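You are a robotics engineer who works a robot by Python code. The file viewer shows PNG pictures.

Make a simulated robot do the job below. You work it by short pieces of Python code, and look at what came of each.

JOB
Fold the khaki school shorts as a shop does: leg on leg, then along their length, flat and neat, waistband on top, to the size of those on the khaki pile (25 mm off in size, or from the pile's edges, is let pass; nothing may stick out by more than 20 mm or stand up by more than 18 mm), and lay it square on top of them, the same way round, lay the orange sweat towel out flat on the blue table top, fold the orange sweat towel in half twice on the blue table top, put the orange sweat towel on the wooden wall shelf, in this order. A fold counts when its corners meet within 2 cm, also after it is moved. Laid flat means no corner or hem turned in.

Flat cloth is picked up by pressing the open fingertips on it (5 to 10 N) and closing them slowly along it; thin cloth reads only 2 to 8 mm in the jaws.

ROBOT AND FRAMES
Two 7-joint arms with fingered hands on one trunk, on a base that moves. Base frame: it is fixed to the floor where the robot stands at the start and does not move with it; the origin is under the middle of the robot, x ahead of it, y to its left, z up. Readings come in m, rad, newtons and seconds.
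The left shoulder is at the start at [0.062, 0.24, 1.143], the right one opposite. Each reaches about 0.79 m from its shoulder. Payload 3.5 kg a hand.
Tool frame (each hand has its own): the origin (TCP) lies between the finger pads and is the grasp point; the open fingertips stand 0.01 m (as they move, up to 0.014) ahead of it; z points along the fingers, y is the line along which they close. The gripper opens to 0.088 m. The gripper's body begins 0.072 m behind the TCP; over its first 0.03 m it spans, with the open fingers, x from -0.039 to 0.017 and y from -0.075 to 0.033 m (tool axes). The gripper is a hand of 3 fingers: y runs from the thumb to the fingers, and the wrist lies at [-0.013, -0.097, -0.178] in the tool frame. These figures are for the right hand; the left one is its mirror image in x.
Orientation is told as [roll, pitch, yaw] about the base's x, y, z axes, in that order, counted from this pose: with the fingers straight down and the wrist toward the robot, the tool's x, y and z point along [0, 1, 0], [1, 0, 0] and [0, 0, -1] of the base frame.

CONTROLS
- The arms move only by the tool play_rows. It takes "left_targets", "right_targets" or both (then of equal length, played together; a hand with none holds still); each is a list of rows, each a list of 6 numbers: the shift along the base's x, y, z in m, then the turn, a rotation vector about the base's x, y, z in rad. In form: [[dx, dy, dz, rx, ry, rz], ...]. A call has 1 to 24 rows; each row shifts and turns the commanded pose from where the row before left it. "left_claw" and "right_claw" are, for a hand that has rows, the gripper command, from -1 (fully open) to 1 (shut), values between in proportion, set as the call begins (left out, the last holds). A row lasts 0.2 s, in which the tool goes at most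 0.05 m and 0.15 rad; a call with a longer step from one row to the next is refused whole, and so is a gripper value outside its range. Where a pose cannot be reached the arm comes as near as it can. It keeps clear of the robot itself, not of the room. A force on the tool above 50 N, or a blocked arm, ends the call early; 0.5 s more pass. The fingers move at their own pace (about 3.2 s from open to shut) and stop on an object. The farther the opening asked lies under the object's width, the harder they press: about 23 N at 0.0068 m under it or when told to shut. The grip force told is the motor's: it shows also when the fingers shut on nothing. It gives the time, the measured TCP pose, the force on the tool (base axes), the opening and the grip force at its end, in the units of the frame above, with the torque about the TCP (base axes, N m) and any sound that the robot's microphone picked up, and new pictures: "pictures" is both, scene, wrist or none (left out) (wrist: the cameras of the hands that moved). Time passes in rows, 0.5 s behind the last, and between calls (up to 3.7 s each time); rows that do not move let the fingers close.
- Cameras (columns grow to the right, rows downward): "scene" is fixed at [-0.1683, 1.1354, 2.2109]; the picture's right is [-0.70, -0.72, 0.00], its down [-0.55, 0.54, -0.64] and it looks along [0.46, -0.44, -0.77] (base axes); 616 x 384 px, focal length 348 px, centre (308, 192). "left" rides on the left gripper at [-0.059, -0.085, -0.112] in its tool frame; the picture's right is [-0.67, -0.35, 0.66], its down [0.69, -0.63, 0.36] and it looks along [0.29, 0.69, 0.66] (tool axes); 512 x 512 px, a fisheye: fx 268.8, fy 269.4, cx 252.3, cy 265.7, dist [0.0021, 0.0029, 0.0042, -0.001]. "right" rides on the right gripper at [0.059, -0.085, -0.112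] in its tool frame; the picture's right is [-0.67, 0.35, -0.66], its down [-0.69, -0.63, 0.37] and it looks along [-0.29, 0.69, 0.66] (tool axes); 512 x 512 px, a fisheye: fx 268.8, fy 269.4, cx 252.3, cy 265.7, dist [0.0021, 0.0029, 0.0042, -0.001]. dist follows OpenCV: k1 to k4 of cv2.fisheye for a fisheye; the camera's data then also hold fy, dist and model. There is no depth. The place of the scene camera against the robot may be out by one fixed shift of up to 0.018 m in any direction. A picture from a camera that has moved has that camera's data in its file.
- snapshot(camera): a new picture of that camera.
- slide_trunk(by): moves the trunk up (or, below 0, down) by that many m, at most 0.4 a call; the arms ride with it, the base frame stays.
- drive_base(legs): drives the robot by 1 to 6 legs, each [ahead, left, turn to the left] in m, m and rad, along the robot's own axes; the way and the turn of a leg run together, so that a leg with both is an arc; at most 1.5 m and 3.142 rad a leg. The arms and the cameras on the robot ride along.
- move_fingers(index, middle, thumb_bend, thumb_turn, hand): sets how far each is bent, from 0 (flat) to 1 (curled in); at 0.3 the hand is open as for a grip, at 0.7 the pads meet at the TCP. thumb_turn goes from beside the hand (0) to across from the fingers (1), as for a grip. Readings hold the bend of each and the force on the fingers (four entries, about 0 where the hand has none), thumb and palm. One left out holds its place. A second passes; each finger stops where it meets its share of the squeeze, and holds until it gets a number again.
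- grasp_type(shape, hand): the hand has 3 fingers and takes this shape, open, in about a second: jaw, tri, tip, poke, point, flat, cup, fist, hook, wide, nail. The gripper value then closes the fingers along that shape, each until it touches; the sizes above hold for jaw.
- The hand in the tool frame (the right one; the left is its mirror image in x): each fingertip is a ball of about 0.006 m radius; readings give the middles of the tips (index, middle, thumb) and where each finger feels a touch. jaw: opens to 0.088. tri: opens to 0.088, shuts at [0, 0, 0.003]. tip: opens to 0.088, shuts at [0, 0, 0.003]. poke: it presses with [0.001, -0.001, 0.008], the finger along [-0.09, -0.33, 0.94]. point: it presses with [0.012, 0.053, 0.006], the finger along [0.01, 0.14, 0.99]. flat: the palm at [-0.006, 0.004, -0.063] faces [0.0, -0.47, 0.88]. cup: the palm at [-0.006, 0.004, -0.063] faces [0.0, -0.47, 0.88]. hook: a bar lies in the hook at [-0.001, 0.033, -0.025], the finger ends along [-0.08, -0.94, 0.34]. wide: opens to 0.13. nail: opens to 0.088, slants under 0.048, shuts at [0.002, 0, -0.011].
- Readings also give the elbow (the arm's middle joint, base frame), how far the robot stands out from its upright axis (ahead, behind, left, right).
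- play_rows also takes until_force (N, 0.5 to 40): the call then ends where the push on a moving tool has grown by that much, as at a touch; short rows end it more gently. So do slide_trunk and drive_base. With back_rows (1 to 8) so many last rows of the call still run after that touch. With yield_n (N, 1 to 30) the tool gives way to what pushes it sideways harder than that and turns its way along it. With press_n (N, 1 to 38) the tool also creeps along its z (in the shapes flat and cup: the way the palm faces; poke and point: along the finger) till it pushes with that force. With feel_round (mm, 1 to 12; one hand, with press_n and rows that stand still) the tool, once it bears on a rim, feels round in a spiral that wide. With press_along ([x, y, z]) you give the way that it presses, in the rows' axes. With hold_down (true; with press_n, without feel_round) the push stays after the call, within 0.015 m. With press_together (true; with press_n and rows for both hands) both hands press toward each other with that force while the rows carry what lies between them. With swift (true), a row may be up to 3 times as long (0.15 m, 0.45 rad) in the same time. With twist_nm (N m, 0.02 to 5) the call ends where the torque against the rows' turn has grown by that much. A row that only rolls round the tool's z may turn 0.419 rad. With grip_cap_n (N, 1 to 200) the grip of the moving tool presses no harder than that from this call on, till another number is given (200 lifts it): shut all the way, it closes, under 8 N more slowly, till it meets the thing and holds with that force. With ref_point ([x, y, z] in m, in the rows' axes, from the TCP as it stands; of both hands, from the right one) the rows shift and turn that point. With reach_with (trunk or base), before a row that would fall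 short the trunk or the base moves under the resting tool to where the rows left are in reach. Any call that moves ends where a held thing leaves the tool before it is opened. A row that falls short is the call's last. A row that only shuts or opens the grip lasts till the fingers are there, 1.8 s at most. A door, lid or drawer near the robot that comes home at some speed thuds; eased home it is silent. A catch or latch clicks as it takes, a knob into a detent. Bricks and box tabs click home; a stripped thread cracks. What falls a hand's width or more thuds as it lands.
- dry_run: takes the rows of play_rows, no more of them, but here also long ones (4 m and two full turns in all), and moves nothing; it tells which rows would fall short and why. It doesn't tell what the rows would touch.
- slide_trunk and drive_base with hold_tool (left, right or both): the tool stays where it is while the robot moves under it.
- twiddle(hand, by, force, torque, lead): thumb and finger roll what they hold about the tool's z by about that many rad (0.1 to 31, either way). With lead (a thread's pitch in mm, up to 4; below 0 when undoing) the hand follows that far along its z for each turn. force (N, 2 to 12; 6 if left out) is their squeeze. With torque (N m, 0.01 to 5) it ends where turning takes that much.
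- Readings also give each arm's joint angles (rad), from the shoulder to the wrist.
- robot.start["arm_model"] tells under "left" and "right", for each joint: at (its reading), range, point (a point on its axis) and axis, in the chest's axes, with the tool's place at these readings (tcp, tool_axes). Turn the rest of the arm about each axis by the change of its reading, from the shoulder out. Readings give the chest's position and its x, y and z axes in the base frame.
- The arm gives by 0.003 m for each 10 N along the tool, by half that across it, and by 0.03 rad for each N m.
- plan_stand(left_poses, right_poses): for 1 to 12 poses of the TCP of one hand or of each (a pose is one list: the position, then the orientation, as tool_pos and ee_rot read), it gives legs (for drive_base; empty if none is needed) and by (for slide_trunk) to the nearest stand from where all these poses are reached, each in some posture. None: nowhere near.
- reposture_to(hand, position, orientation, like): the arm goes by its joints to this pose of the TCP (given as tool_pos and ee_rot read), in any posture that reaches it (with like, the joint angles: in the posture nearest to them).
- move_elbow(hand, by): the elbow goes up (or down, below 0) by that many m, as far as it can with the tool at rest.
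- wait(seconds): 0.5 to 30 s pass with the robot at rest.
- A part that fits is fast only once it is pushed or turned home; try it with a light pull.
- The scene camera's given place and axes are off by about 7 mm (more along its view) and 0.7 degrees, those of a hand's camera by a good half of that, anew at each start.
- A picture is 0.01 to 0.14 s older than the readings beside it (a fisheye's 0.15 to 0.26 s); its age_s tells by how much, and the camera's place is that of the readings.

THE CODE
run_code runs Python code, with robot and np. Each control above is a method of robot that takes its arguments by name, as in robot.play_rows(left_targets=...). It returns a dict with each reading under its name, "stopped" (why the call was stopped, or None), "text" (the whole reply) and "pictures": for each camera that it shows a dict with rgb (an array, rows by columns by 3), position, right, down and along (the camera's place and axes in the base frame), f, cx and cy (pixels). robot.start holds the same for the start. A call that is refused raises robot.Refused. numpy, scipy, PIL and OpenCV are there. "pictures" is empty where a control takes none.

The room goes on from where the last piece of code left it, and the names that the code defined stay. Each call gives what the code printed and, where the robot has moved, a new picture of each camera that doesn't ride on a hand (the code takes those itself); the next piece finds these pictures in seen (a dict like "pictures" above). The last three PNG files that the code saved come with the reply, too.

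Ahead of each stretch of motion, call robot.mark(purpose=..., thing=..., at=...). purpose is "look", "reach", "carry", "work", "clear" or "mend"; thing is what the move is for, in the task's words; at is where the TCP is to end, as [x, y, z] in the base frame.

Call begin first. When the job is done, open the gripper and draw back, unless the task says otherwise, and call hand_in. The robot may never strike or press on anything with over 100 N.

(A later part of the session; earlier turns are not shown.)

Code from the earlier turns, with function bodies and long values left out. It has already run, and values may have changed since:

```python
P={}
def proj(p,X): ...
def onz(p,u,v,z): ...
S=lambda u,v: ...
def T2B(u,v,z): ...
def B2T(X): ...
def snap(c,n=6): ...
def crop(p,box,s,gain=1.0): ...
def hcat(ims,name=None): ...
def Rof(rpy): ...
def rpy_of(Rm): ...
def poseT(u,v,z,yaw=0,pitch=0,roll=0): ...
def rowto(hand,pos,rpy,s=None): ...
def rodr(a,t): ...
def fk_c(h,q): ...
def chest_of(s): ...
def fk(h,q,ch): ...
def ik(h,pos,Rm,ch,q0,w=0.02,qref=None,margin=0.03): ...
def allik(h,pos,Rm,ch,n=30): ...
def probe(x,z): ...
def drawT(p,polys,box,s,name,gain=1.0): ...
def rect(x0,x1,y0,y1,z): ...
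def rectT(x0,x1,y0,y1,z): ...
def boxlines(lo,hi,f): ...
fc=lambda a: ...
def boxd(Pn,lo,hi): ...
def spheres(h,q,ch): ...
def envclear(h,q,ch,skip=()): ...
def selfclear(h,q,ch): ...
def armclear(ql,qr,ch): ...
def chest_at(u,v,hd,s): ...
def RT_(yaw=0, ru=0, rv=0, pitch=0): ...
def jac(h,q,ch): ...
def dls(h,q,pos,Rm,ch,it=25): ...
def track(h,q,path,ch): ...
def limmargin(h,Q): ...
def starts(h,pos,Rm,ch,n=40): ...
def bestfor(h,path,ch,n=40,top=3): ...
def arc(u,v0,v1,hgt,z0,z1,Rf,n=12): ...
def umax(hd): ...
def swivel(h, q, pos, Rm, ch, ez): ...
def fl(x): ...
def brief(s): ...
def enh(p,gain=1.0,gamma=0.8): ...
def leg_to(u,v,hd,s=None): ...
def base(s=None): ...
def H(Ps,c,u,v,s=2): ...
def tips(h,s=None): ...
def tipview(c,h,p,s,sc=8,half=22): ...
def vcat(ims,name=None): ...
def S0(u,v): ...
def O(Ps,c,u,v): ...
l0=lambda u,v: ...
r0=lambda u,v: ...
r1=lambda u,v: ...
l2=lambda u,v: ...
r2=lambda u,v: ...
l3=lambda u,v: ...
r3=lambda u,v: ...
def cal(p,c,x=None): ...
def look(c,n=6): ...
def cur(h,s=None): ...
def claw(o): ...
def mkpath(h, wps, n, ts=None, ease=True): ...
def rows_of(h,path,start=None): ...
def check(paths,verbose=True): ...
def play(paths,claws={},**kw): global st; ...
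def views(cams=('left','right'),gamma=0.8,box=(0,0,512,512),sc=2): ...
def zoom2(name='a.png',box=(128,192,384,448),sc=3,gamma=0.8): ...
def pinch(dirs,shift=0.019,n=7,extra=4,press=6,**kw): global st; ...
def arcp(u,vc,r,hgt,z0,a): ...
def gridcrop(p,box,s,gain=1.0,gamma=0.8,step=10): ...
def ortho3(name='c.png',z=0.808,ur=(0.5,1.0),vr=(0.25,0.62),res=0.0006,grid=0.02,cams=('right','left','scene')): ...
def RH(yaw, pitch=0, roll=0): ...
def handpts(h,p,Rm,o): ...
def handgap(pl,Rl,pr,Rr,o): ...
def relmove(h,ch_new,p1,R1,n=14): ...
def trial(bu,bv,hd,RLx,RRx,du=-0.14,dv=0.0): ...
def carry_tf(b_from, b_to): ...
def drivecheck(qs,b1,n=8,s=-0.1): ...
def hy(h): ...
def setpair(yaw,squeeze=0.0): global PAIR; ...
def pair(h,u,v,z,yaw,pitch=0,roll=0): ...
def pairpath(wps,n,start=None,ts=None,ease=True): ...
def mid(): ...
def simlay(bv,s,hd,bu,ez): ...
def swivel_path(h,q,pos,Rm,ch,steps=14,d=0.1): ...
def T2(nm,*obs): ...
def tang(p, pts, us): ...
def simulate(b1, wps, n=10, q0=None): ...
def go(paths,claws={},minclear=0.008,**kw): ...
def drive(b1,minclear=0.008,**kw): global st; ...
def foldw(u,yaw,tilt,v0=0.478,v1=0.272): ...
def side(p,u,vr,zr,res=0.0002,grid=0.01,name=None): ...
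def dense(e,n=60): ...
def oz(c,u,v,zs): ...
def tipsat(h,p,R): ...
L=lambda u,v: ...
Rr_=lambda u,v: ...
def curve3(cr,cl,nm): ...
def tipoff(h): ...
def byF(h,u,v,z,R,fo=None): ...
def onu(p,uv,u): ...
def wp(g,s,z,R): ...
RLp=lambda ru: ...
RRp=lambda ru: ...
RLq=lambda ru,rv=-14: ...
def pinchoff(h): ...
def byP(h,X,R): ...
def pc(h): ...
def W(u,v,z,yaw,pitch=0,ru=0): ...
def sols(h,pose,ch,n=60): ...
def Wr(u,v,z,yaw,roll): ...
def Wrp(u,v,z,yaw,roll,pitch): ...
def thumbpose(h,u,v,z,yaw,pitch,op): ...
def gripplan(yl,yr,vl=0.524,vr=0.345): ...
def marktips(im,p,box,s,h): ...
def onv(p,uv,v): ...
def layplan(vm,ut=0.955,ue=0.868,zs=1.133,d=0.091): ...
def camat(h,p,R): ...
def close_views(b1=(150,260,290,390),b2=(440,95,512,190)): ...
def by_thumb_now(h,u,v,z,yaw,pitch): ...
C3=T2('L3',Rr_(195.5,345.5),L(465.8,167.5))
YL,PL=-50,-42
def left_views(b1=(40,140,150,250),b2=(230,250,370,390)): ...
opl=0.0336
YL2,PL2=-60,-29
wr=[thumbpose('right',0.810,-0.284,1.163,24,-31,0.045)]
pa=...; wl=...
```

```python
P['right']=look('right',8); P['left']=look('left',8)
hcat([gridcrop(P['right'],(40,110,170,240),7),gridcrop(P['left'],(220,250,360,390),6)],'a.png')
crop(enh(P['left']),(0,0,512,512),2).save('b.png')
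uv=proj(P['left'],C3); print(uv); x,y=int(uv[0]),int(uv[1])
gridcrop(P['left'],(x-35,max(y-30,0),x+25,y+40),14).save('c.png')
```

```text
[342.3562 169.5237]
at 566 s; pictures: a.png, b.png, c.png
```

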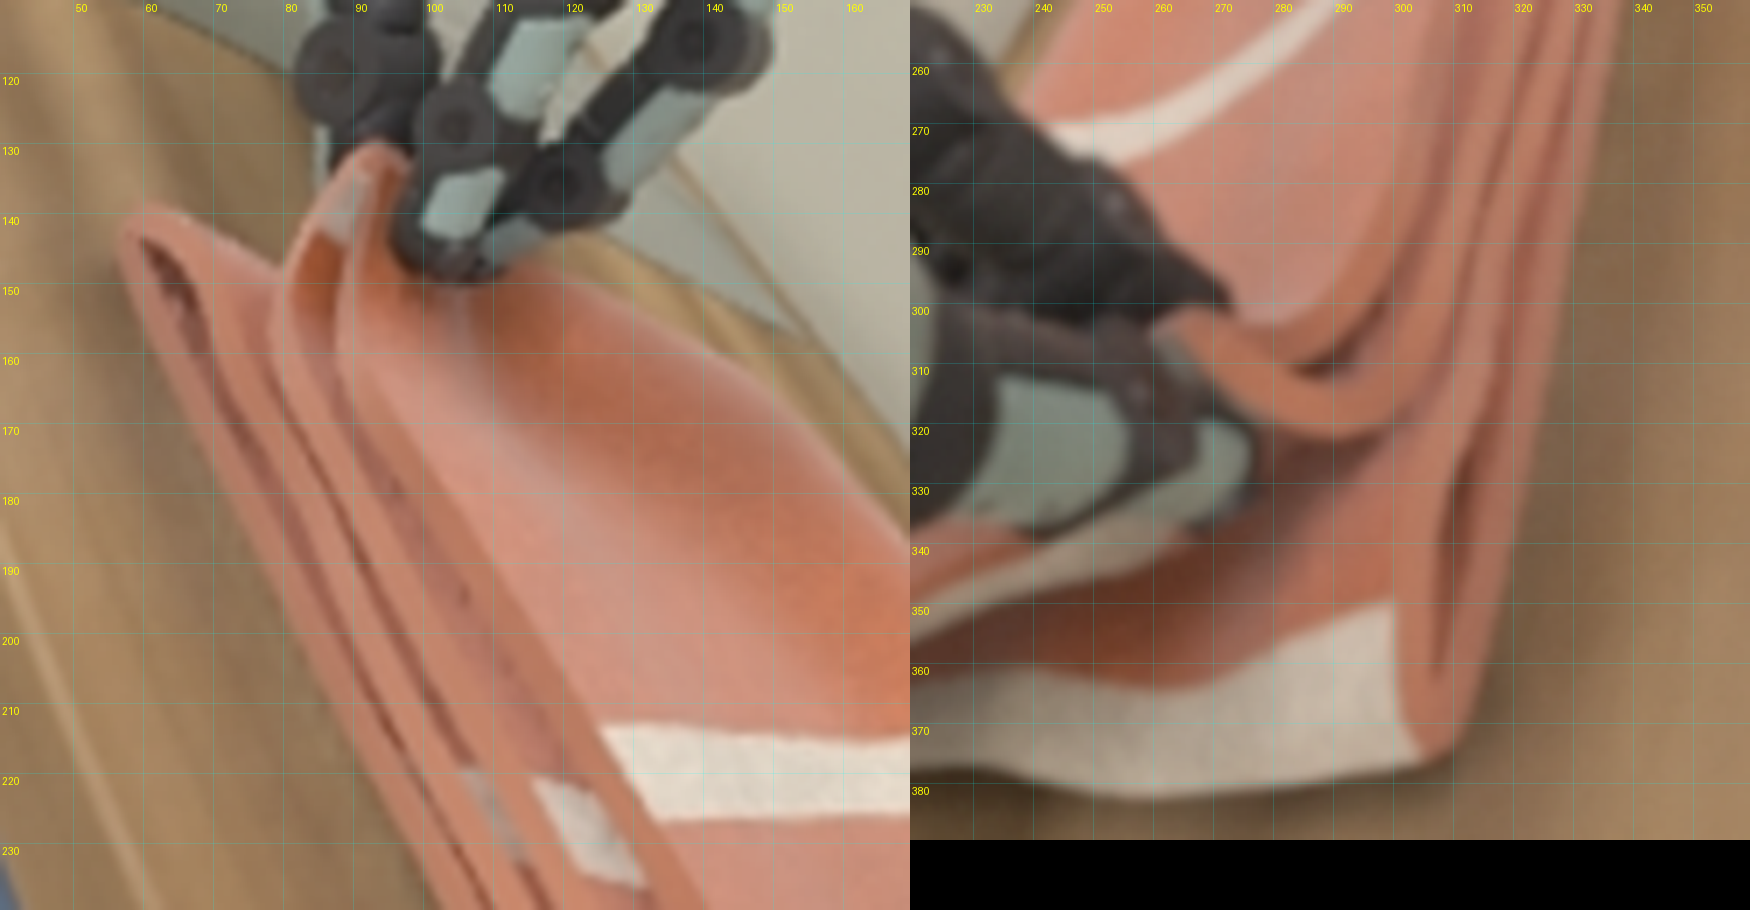

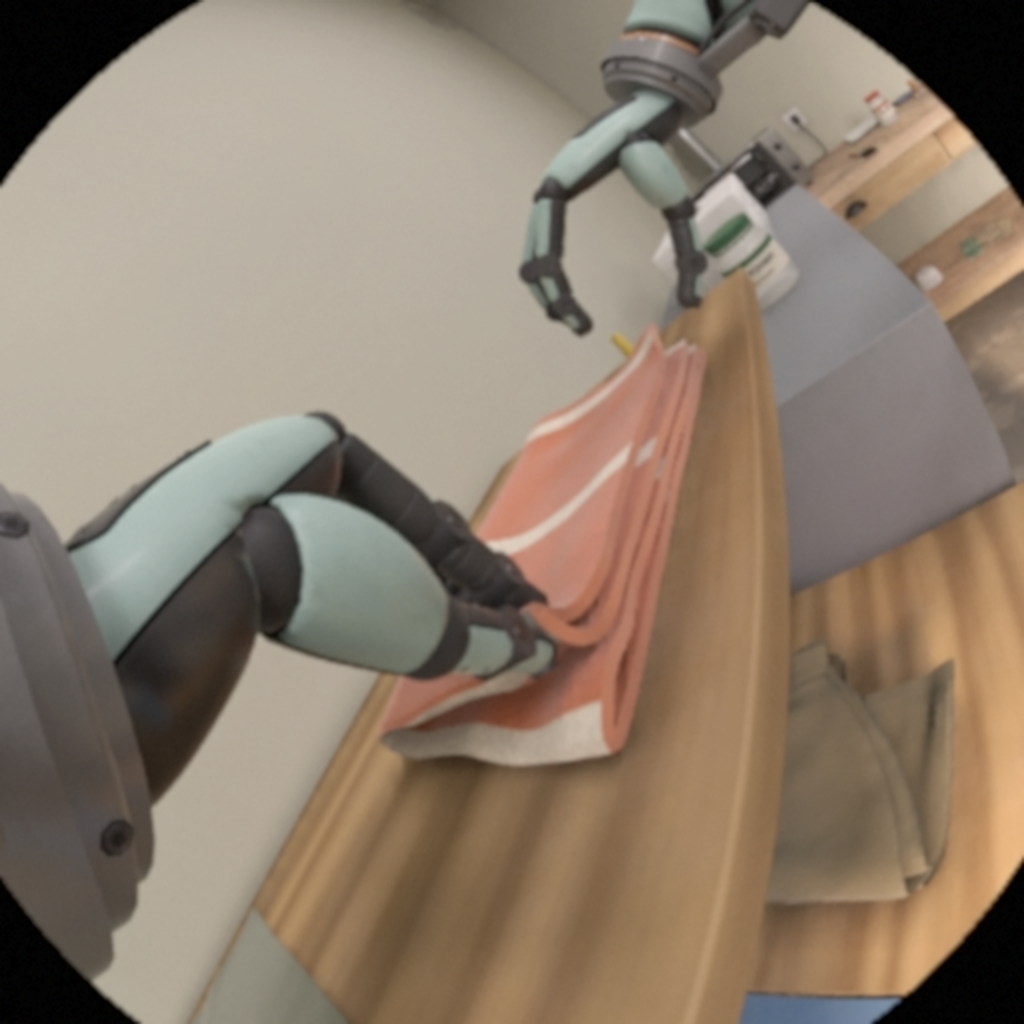

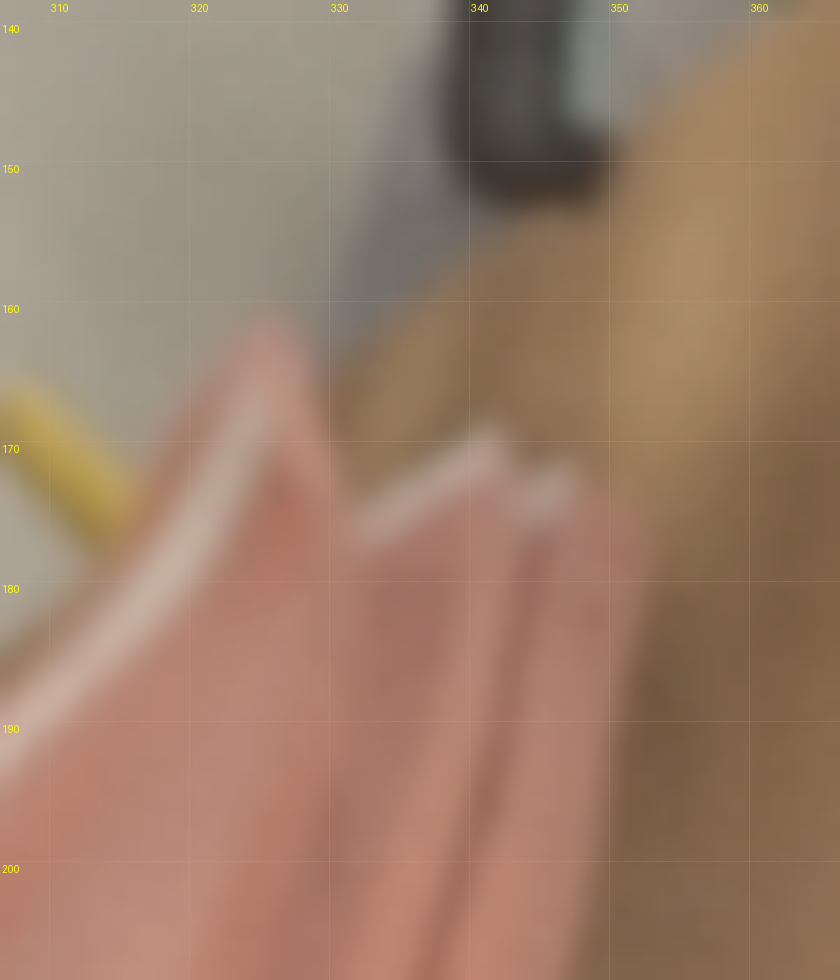

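```python
oz('right',191.5,358.5,(1.143,)); oz('right',201.5,371.5,(1.143,)); oz('right',205,360,(1.148,))
wr=[thumbpose('right',0.8205,-0.279,1.155,24,-31,0.045),thumbpose('right',0.8215,-0.279,1.1415,24,-31,0.045)]
pa={'right':mkpath('right',wr,7)}
robot.mark(purpose='mend',thing='orange sweat towel',at=fl(wr[-1][0]))
if go(pa):
    P['right']=look('right',4); P['left']=look('left',4); Pa=dict(P)
    wl=[by_thumb_now('left',0.845,-0.079,1.172,YL2,-36),by_thumb_now('left',0.843,-0.070,1.176,YL2,-45)]
    pa={'left':mkpath('left',wl,8)}
    go(pa)
print(np.round([B2T(t) for t in tips('left')],4)); print(np.round([B2T(t) for t in tips('right')],4))
P['right']=look('right',8); P['left']=look('left',8)
hcat([gridcrop(Pa['right'],(170,250,290,390),7),gridcrop(P['right'],(170,250,290,390),7)],'a.png')
hcat([crop(enh(Pa['right']),(30,90,300,400),3),crop(enh(P['right']),(30,90,300,400),3)],'b.png')
hcat([crop(enh(Pa['left']),(170,130,400,400),4),crop(enh(P['left']),(170,130,400,400),4)],'c.png')
```

```text
right (191.5, 358.5) [(np.float64(0.8238), np.float64(-0.2755), np.float64(1.143))]
right (201.5, 371.5) [(np.float64(0.8235), np.float64(-0.2848), np.float64(1.143))]
right (205, 360) [(np.float64(0.8264), np.float64(-0.2808), np.float64(1.148))]
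right ikerr 0.0001 (0.034, 'fing-shelf') (0.199, 'upper-trunk') lim 0.76 maxstep 0.005 0.002 qend [ 0.98  0.8  -1.06  1.68  0.47 -0.78  1.3 ] elbow [ 0.513 -0.579  1.279]
arms (0.137, 'Lfing-Rfing')
dry: ['every row is in reach']
t 568.1 stopped None
left T [ 0.8482 -0.0857  1.1652] rot [0.002, -0.508, -0.747] F [0.6, -2.1, 0.6] open 0.0 grip 9.3 ff [0.0, 0.0, 0.0, 0.0, 0.0, 0.0] q [1.625, 0.813, -2.068, 1.262, 0.628, 0.548, 0.892] (0.045, 'fing-shelf')
right T [ 0.8429 -0.2699  1.1598] rot [0.007, -0.539, 0.723] F [1.4, 1.3, 2.0] open 0.0449 grip 0.1 ff [0.0, 0.1, 0.0, 0.1, 0.0, 0.0] q [0.979, 0.812, -1.056, 1.689, 0.482, -0.78, 1.292] (0.036, 'fing-shelf')
  >> right joints allow a turn about the tool's z of: [2.269, -5.411]
left ikerr 0.0003 (0.044, 'fing-shelf') (0.183, 'upper-trunk') lim 0.51 maxstep 0.005 0.049 qend [ 1.4   0.92 -1.81  1.29  0.69  0.69  0.59] elbow [0.534 0.213 1.383]
arms (0.142, 'Lfing-Rfing')
dry: ['every row is in reach']
t 570.1 stopped None
left T [ 0.8431 -0.0734  1.1842] rot [-0.002, -0.787, -0.736] F [0.7, -1.7, 0.3] open 0.0 grip 9.4 ff [0.0, 0.1, 0.0, 0.1, 0.0, 0.0] q [1.412, 0.925, -1.815, 1.312, 0.723, 0.675, 0.565] (0.047, 'fing-shelf')
right T [ 0.8428 -0.2694  1.1593] rot [0.005, -0.539, 0.723] F [0.3, 0.6, 1.6] open 0.0461 grip 0.1 ff [0.0, 0.0, 0.0, 0.0, 0.0, 0.1] q [0.979, 0.81, -1.056, 1.689, 0.48, -0.78, 1.292] (0.036, 'fing-shelf')
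  >> left joints allow a turn about the tool's z of: [1.222, -0.349]
[[ 0.8445 -0.0803  1.1846]
 [ 0.854  -0.0747  1.1843]
 [ 0.8434 -0.0694  1.1755]]
[[ 0.8649 -0.2539  1.1715]
 [ 0.8715 -0.2674  1.1713]
 [ 0.8205 -0.2789  1.1413]]
at 570 s; pictures: scene, a.png, b.png, c.png
```

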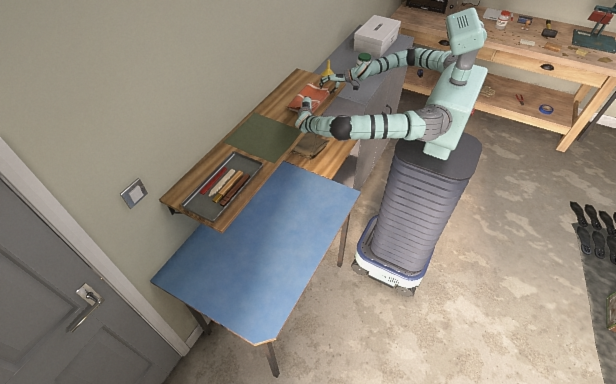

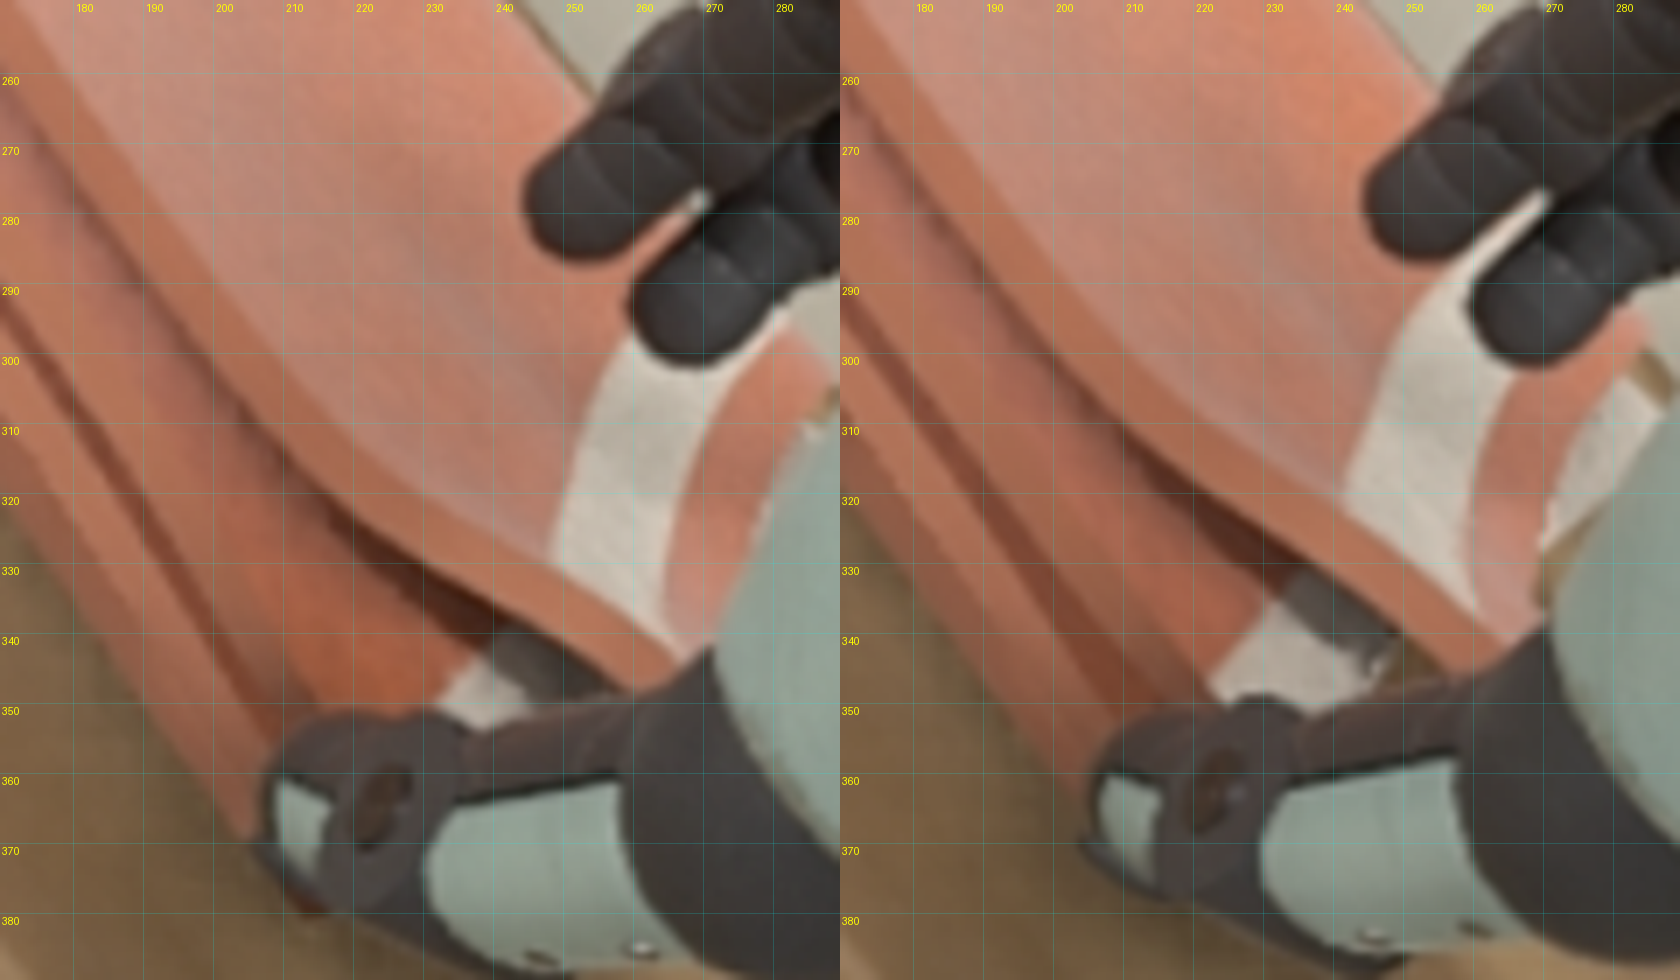

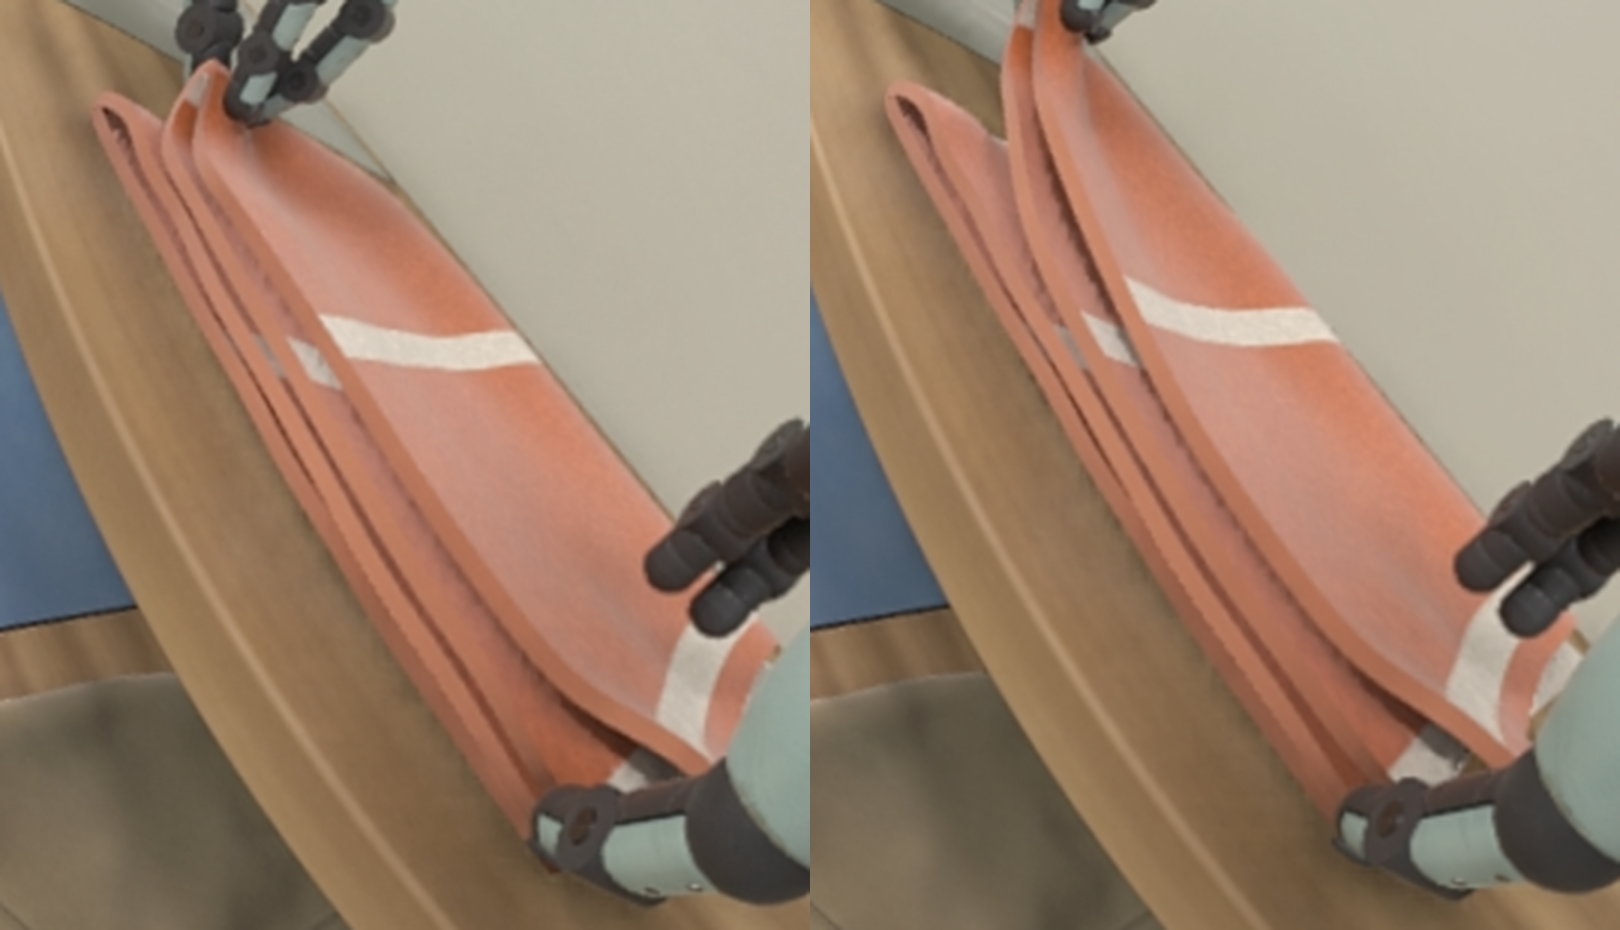

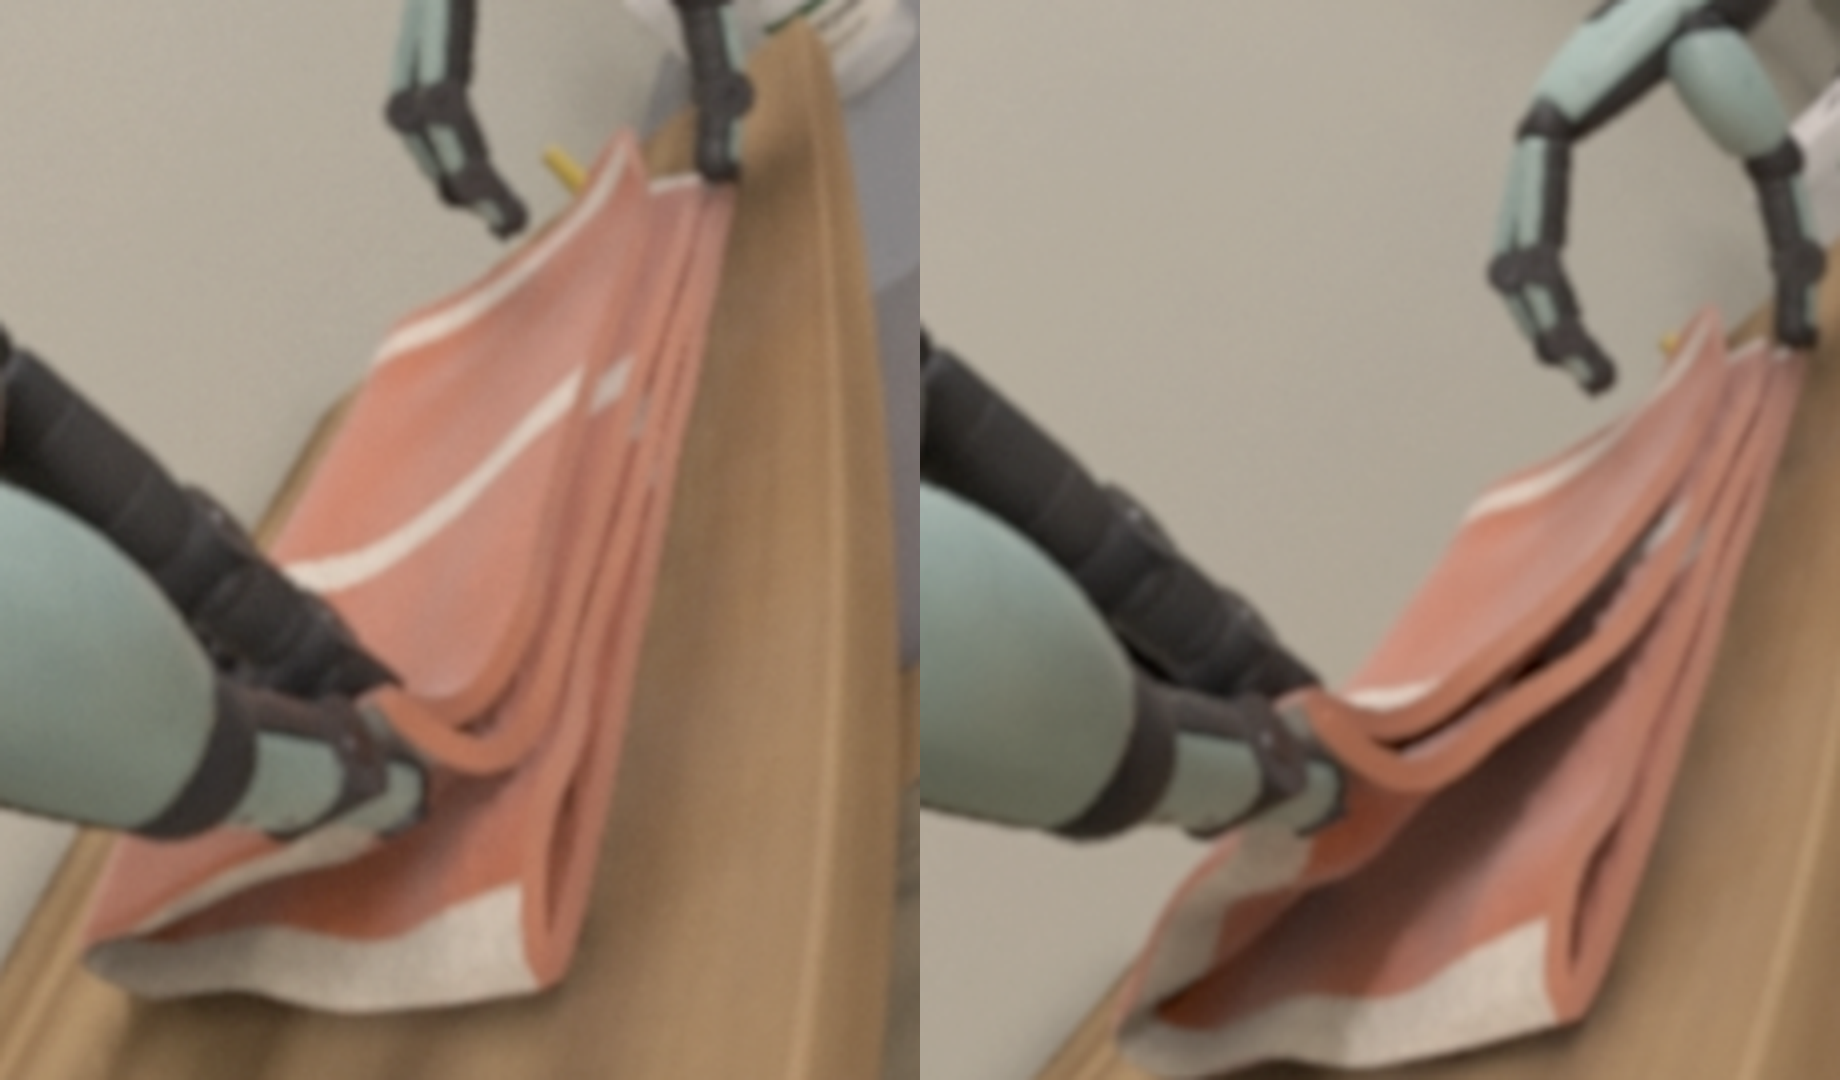

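```python
def TT(nm,Ps,r,l,ro=(30,90,3),lo=(170,130,4)):
    return T2(nm,(Ps['right'],ro[0]+(r[0]+.5)/ro[2]-.5,ro[1]+(r[1]+.5)/ro[2]-.5),(Ps['left'],lo[0]+(l[0]+.5)/lo[2]-.5,lo[1]+(l[1]+.5)/lo[2]-.5))
print('before'); TT('bottom crease',Pa,(100,97),(545,982)); TT('L4 mid',Pa,(320,314),(578,402)); TT('L3 mid',Pa,(288,338),(622,397)); TT('L2 mid',Pa,(254,334),(637,440))
print('after'); TT('bottom crease',P,(83,88),(650,1017)); TT('L4 mid',P,(315,278),(470,700)); TT('L3 mid',P,(272,311),(745,545)); TT('L2 mid',P,(247,326),(770,565))
for Ps,nm,a,b in ((Pa,'before',(248,329),(232,351)),(P,'after',(241.5,321),(222.5,347))):
    print(nm,'L4 stripe',np.round(B2T(onz(Ps['right'],a[0],a[1],1.161)),4),'L3 stripe',np.round(B2T(onz(Ps['right'],b[0],b[1],1.148)),4))
uv=proj(P['left'],C3); x,y=int(uv[0]),int(uv[1])
gridcrop(P['left'],(x-35,max(y-30,0),x+25,y+40),14).save('c.png')
```

```text
before
bottom crease [ 0.831 -0.06   1.136] [0.0009 0.0009]
L4 mid [ 0.839 -0.171  1.154] [0.0004 0.0004]
L3 mid [ 0.833 -0.174  1.148] [0.0001 0.0001]
L2 mid [ 0.833 -0.166  1.142] [0.0002 0.0002]
after
bottom crease [ 0.825 -0.059  1.136] [0.0013 0.0013]
L4 mid [ 0.881 -0.132  1.153] [0.012 0.012]
L3 mid [ 0.834 -0.165  1.148] [0.0003 0.0003]
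L2 mid [ 0.832 -0.164  1.142] [0.0003 0.0003]
before L4 stripe [ 0.8351 -0.2764  1.161 ] L3 stripe [ 0.831  -0.2802  1.148 ]
after L4 stripe [ 0.8341 -0.2704  1.161 ] L3 stripe [ 0.8251 -0.2747  1.148 ]
at 570 s; pictures: c.png
```

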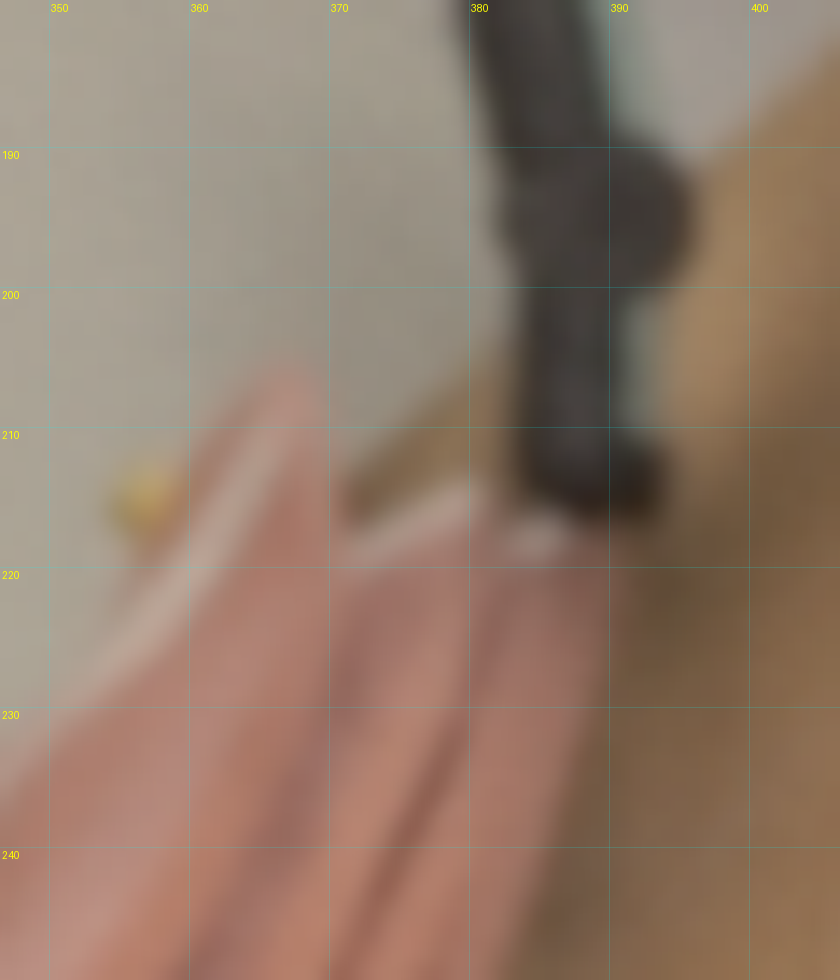

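```python
wl=[by_thumb_now('left',0.845,-0.064,1.167,YL2,-49),by_thumb_now('left',0.8455,-0.0565,1.151,YL2,-52)]
p1,R1=cur('right'); wr=[(p1+T2B(0.0015,0,-0.0015),R1)]*2
pa={'left':mkpath('left',wl,9,ts=[0.5,1.0]),'right':mkpath('right',wr,9,ts=[0.25,1.0])}
go(pa)
print(np.round([B2T(t) for t in tips('left')],4)); print(np.round([B2T(t) for t in tips('right')],4))
P['right']=look('right',8); P['left']=look('left',8)
uv=proj(P['left'],C3); x,y=int(uv[0]),int(uv[1])
hcat([gridcrop(P['right'],(170,270,290,390),7),gridcrop(P['left'],(x-35,max(y-30,0),x+25,y+40),12)],'a.png')
hcat([gridcrop(P['right'],(40,100,170,240),7),gridcrop(P['left'],(250,230,400,390),6)],'b.png')
```

```text
left ikerr 0.0002 (0.006, 'wrist-shelf') (0.2, 'upper-trunk') lim 0.75 maxstep 0.005 0.019 qend [ 1.27  0.88 -1.75  1.18  0.67  0.88  0.44] elbow [0.531 0.213 1.346]
right ikerr 0.0001 (0.033, 'fing-shelf') (0.198, 'upper-trunk') lim 0.84 maxstep 0.001 0.000 qend [ 0.98  0.8  -1.06  1.67  0.48 -0.77  1.29] elbow [ 0.513 -0.578  1.278]
arms (0.167, 'Lfing-Rfing')
dry: ['every row is in reach']
NOT MOVED
[[ 0.8445 -0.0803  1.1846]
 [ 0.854  -0.0747  1.1843]
 [ 0.8434 -0.0694  1.1755]]
[[ 0.8649 -0.2539  1.1715]
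 [ 0.8715 -0.2674  1.1713]
 [ 0.8205 -0.2789  1.1413]]
at 570 s; pictures: scene, a.png, b.png
```

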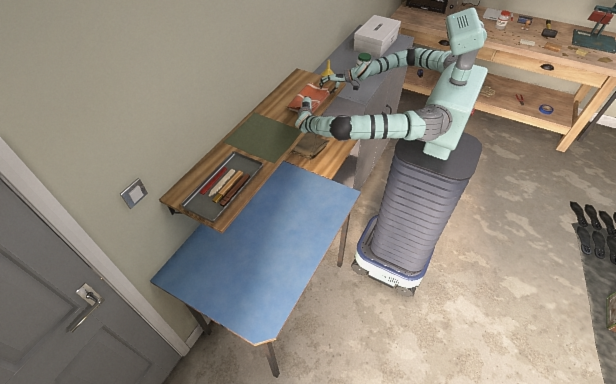

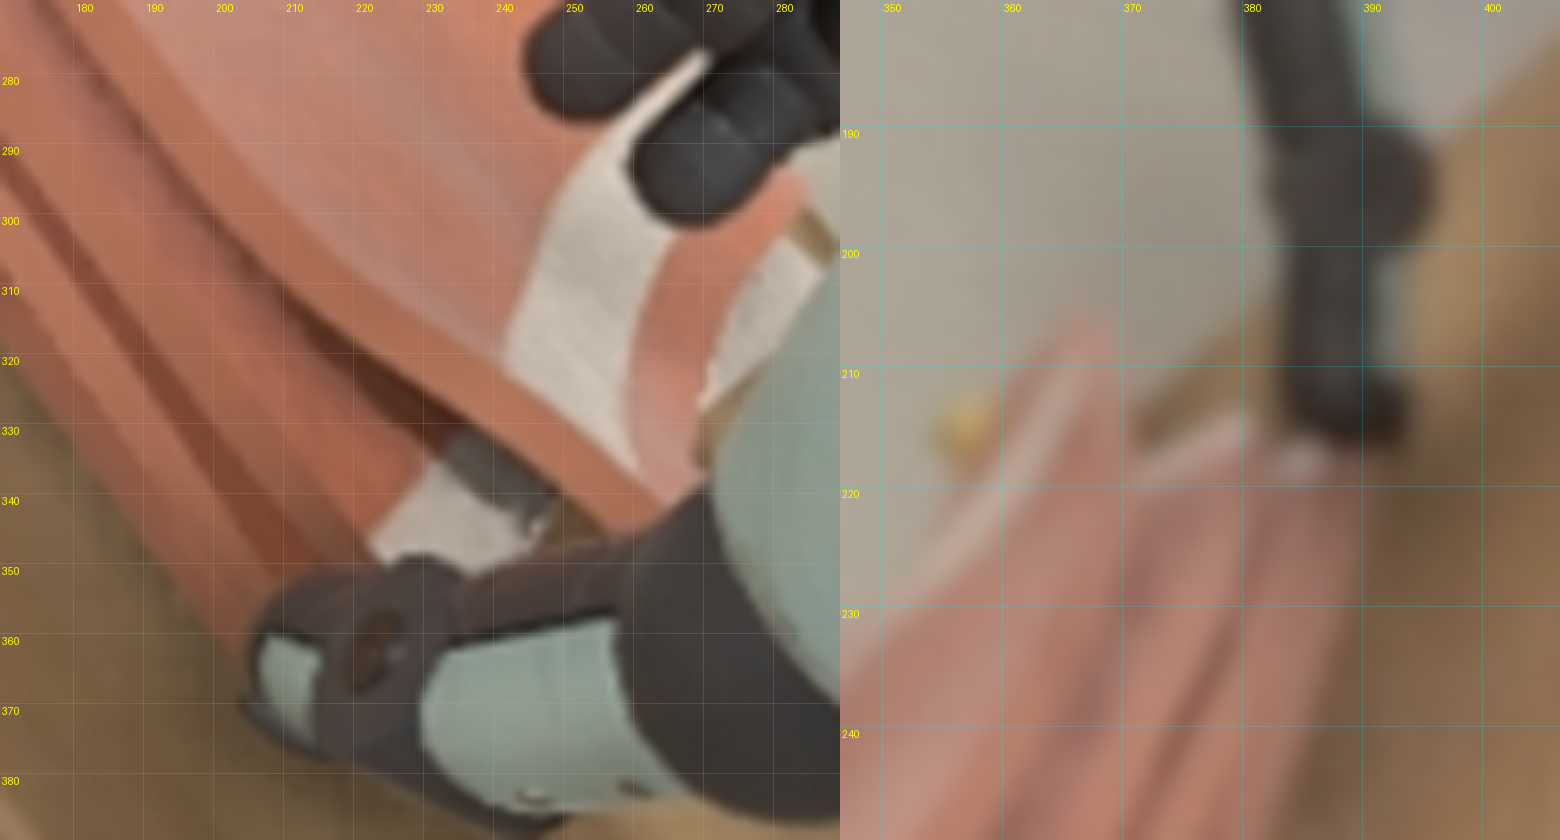

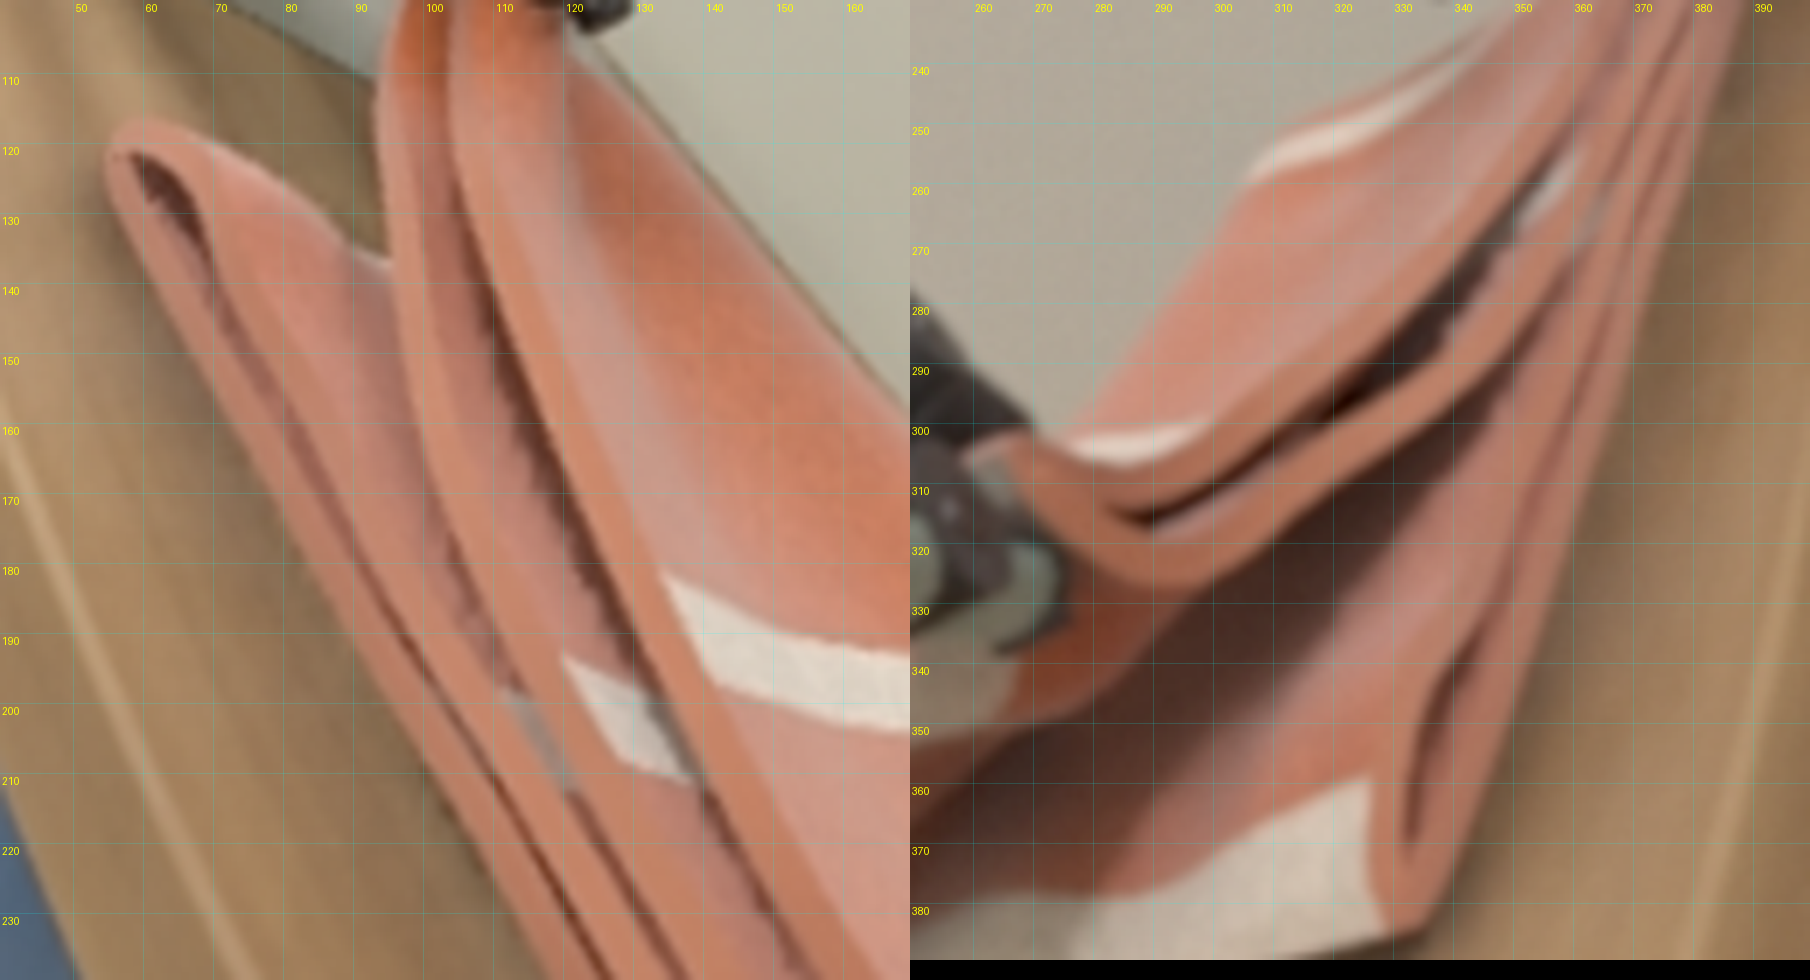

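```python
T2('L4 mid left edge',Rr_(134,181),L(274,304)); T2('L4 mid right edge',Rr_(141.5,197),L(297,300))
T2('L3 mid left',Rr_(119.5,193),L(351,269)); T2('L2 mid left',Rr_(111,198),L(361,271))
wl=[by_thumb_now('left',0.845,-0.064,1.167,YL2,-46),by_thumb_now('left',0.8455,-0.0570,1.1525,YL2,-46)]
pa={'left':mkpath('left',wl,9,ts=[0.5,1.0]),'right':mkpath('right',wr,9,ts=[0.25,1.0])}
go(pa)
print(np.round([B2T(t) for t in tips('left')],4)); print(np.round([B2T(t) for t in tips('right')],4))
P['right']=look('right',8); P['left']=look('left',8)
uv=proj(P['left'],C3); x,y=int(uv[0]),int(uv[1])
hcat([gridcrop(P['right'],(170,270,290,390),7),gridcrop(P['left'],(x-35,max(y-30,0),x+25,y+40),12)],'a.png')
hcat([gridcrop(P['right'],(40,100,170,240),7),gridcrop(P['left'],(250,210,400,370),6)],'b.png')
```

```text
L4 mid left edge [ 0.885 -0.127  1.157] [0.0167 0.0167]
L4 mid right edge [ 0.884 -0.146  1.149] [0.0111 0.0111]
L3 mid left [ 0.837 -0.162  1.148] [0.0018 0.0018]
L2 mid left [ 0.832 -0.163  1.142] [0.0009 0.0009]
left ikerr 0.0001 (0.021, 'fing-shelf') (0.199, 'upper-trunk') lim 0.74 maxstep 0.004 0.005 qend [ 1.35  0.89 -1.82  1.22  0.67  0.78  0.54] elbow [0.534 0.211 1.367]
right ikerr 0.0001 (0.033, 'fing-shelf') (0.198, 'upper-trunk') lim 0.84 maxstep 0.001 0.000 qend [ 0.98  0.8  -1.06  1.67  0.48 -0.77  1.29] elbow [ 0.513 -0.578  1.278]
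arms (0.167, 'Lfing-Rfing')
dry: ['every row is in reach']
t 572.3 stopped None
left T [ 0.8454 -0.0612  1.162 ] rot [0.005, -0.801, -0.751] F [0.0, -2.3, 1.6] open 0.0 grip 9.2 ff [0.1, 0.1, 0.0, 0.1, 0.0, 0.0] q [1.358, 0.897, -1.817, 1.232, 0.67, 0.764, 0.541] (0.024, 'fing-shelf')
right T [ 0.8447 -0.2702  1.158 ] rot [0.005, -0.539, 0.723] F [-0.5, 1.1, 2.4] open 0.0461 grip 0.1 ff [0.0, 0.1, 0.0, 0.0, 0.0, 0.1] q [0.979, 0.808, -1.058, 1.679, 0.478, -0.771, 1.286] (0.035, 'fing-shelf')
  >> left joints allow a turn about the tool's z of: [1.047, -0.524]
  >> right joints allow a turn about the tool's z of: [2.269, -5.411]
[[ 0.8467 -0.0681  1.1625]
 [ 0.8562 -0.0627  1.1623]
 [ 0.8457 -0.0573  1.1533]]
[[ 0.8668 -0.2547  1.1702]
 [ 0.8734 -0.2682  1.17  ]
 [ 0.8223 -0.2797  1.14  ]]
at 572 s; pictures: scene, a.png, b.png
```

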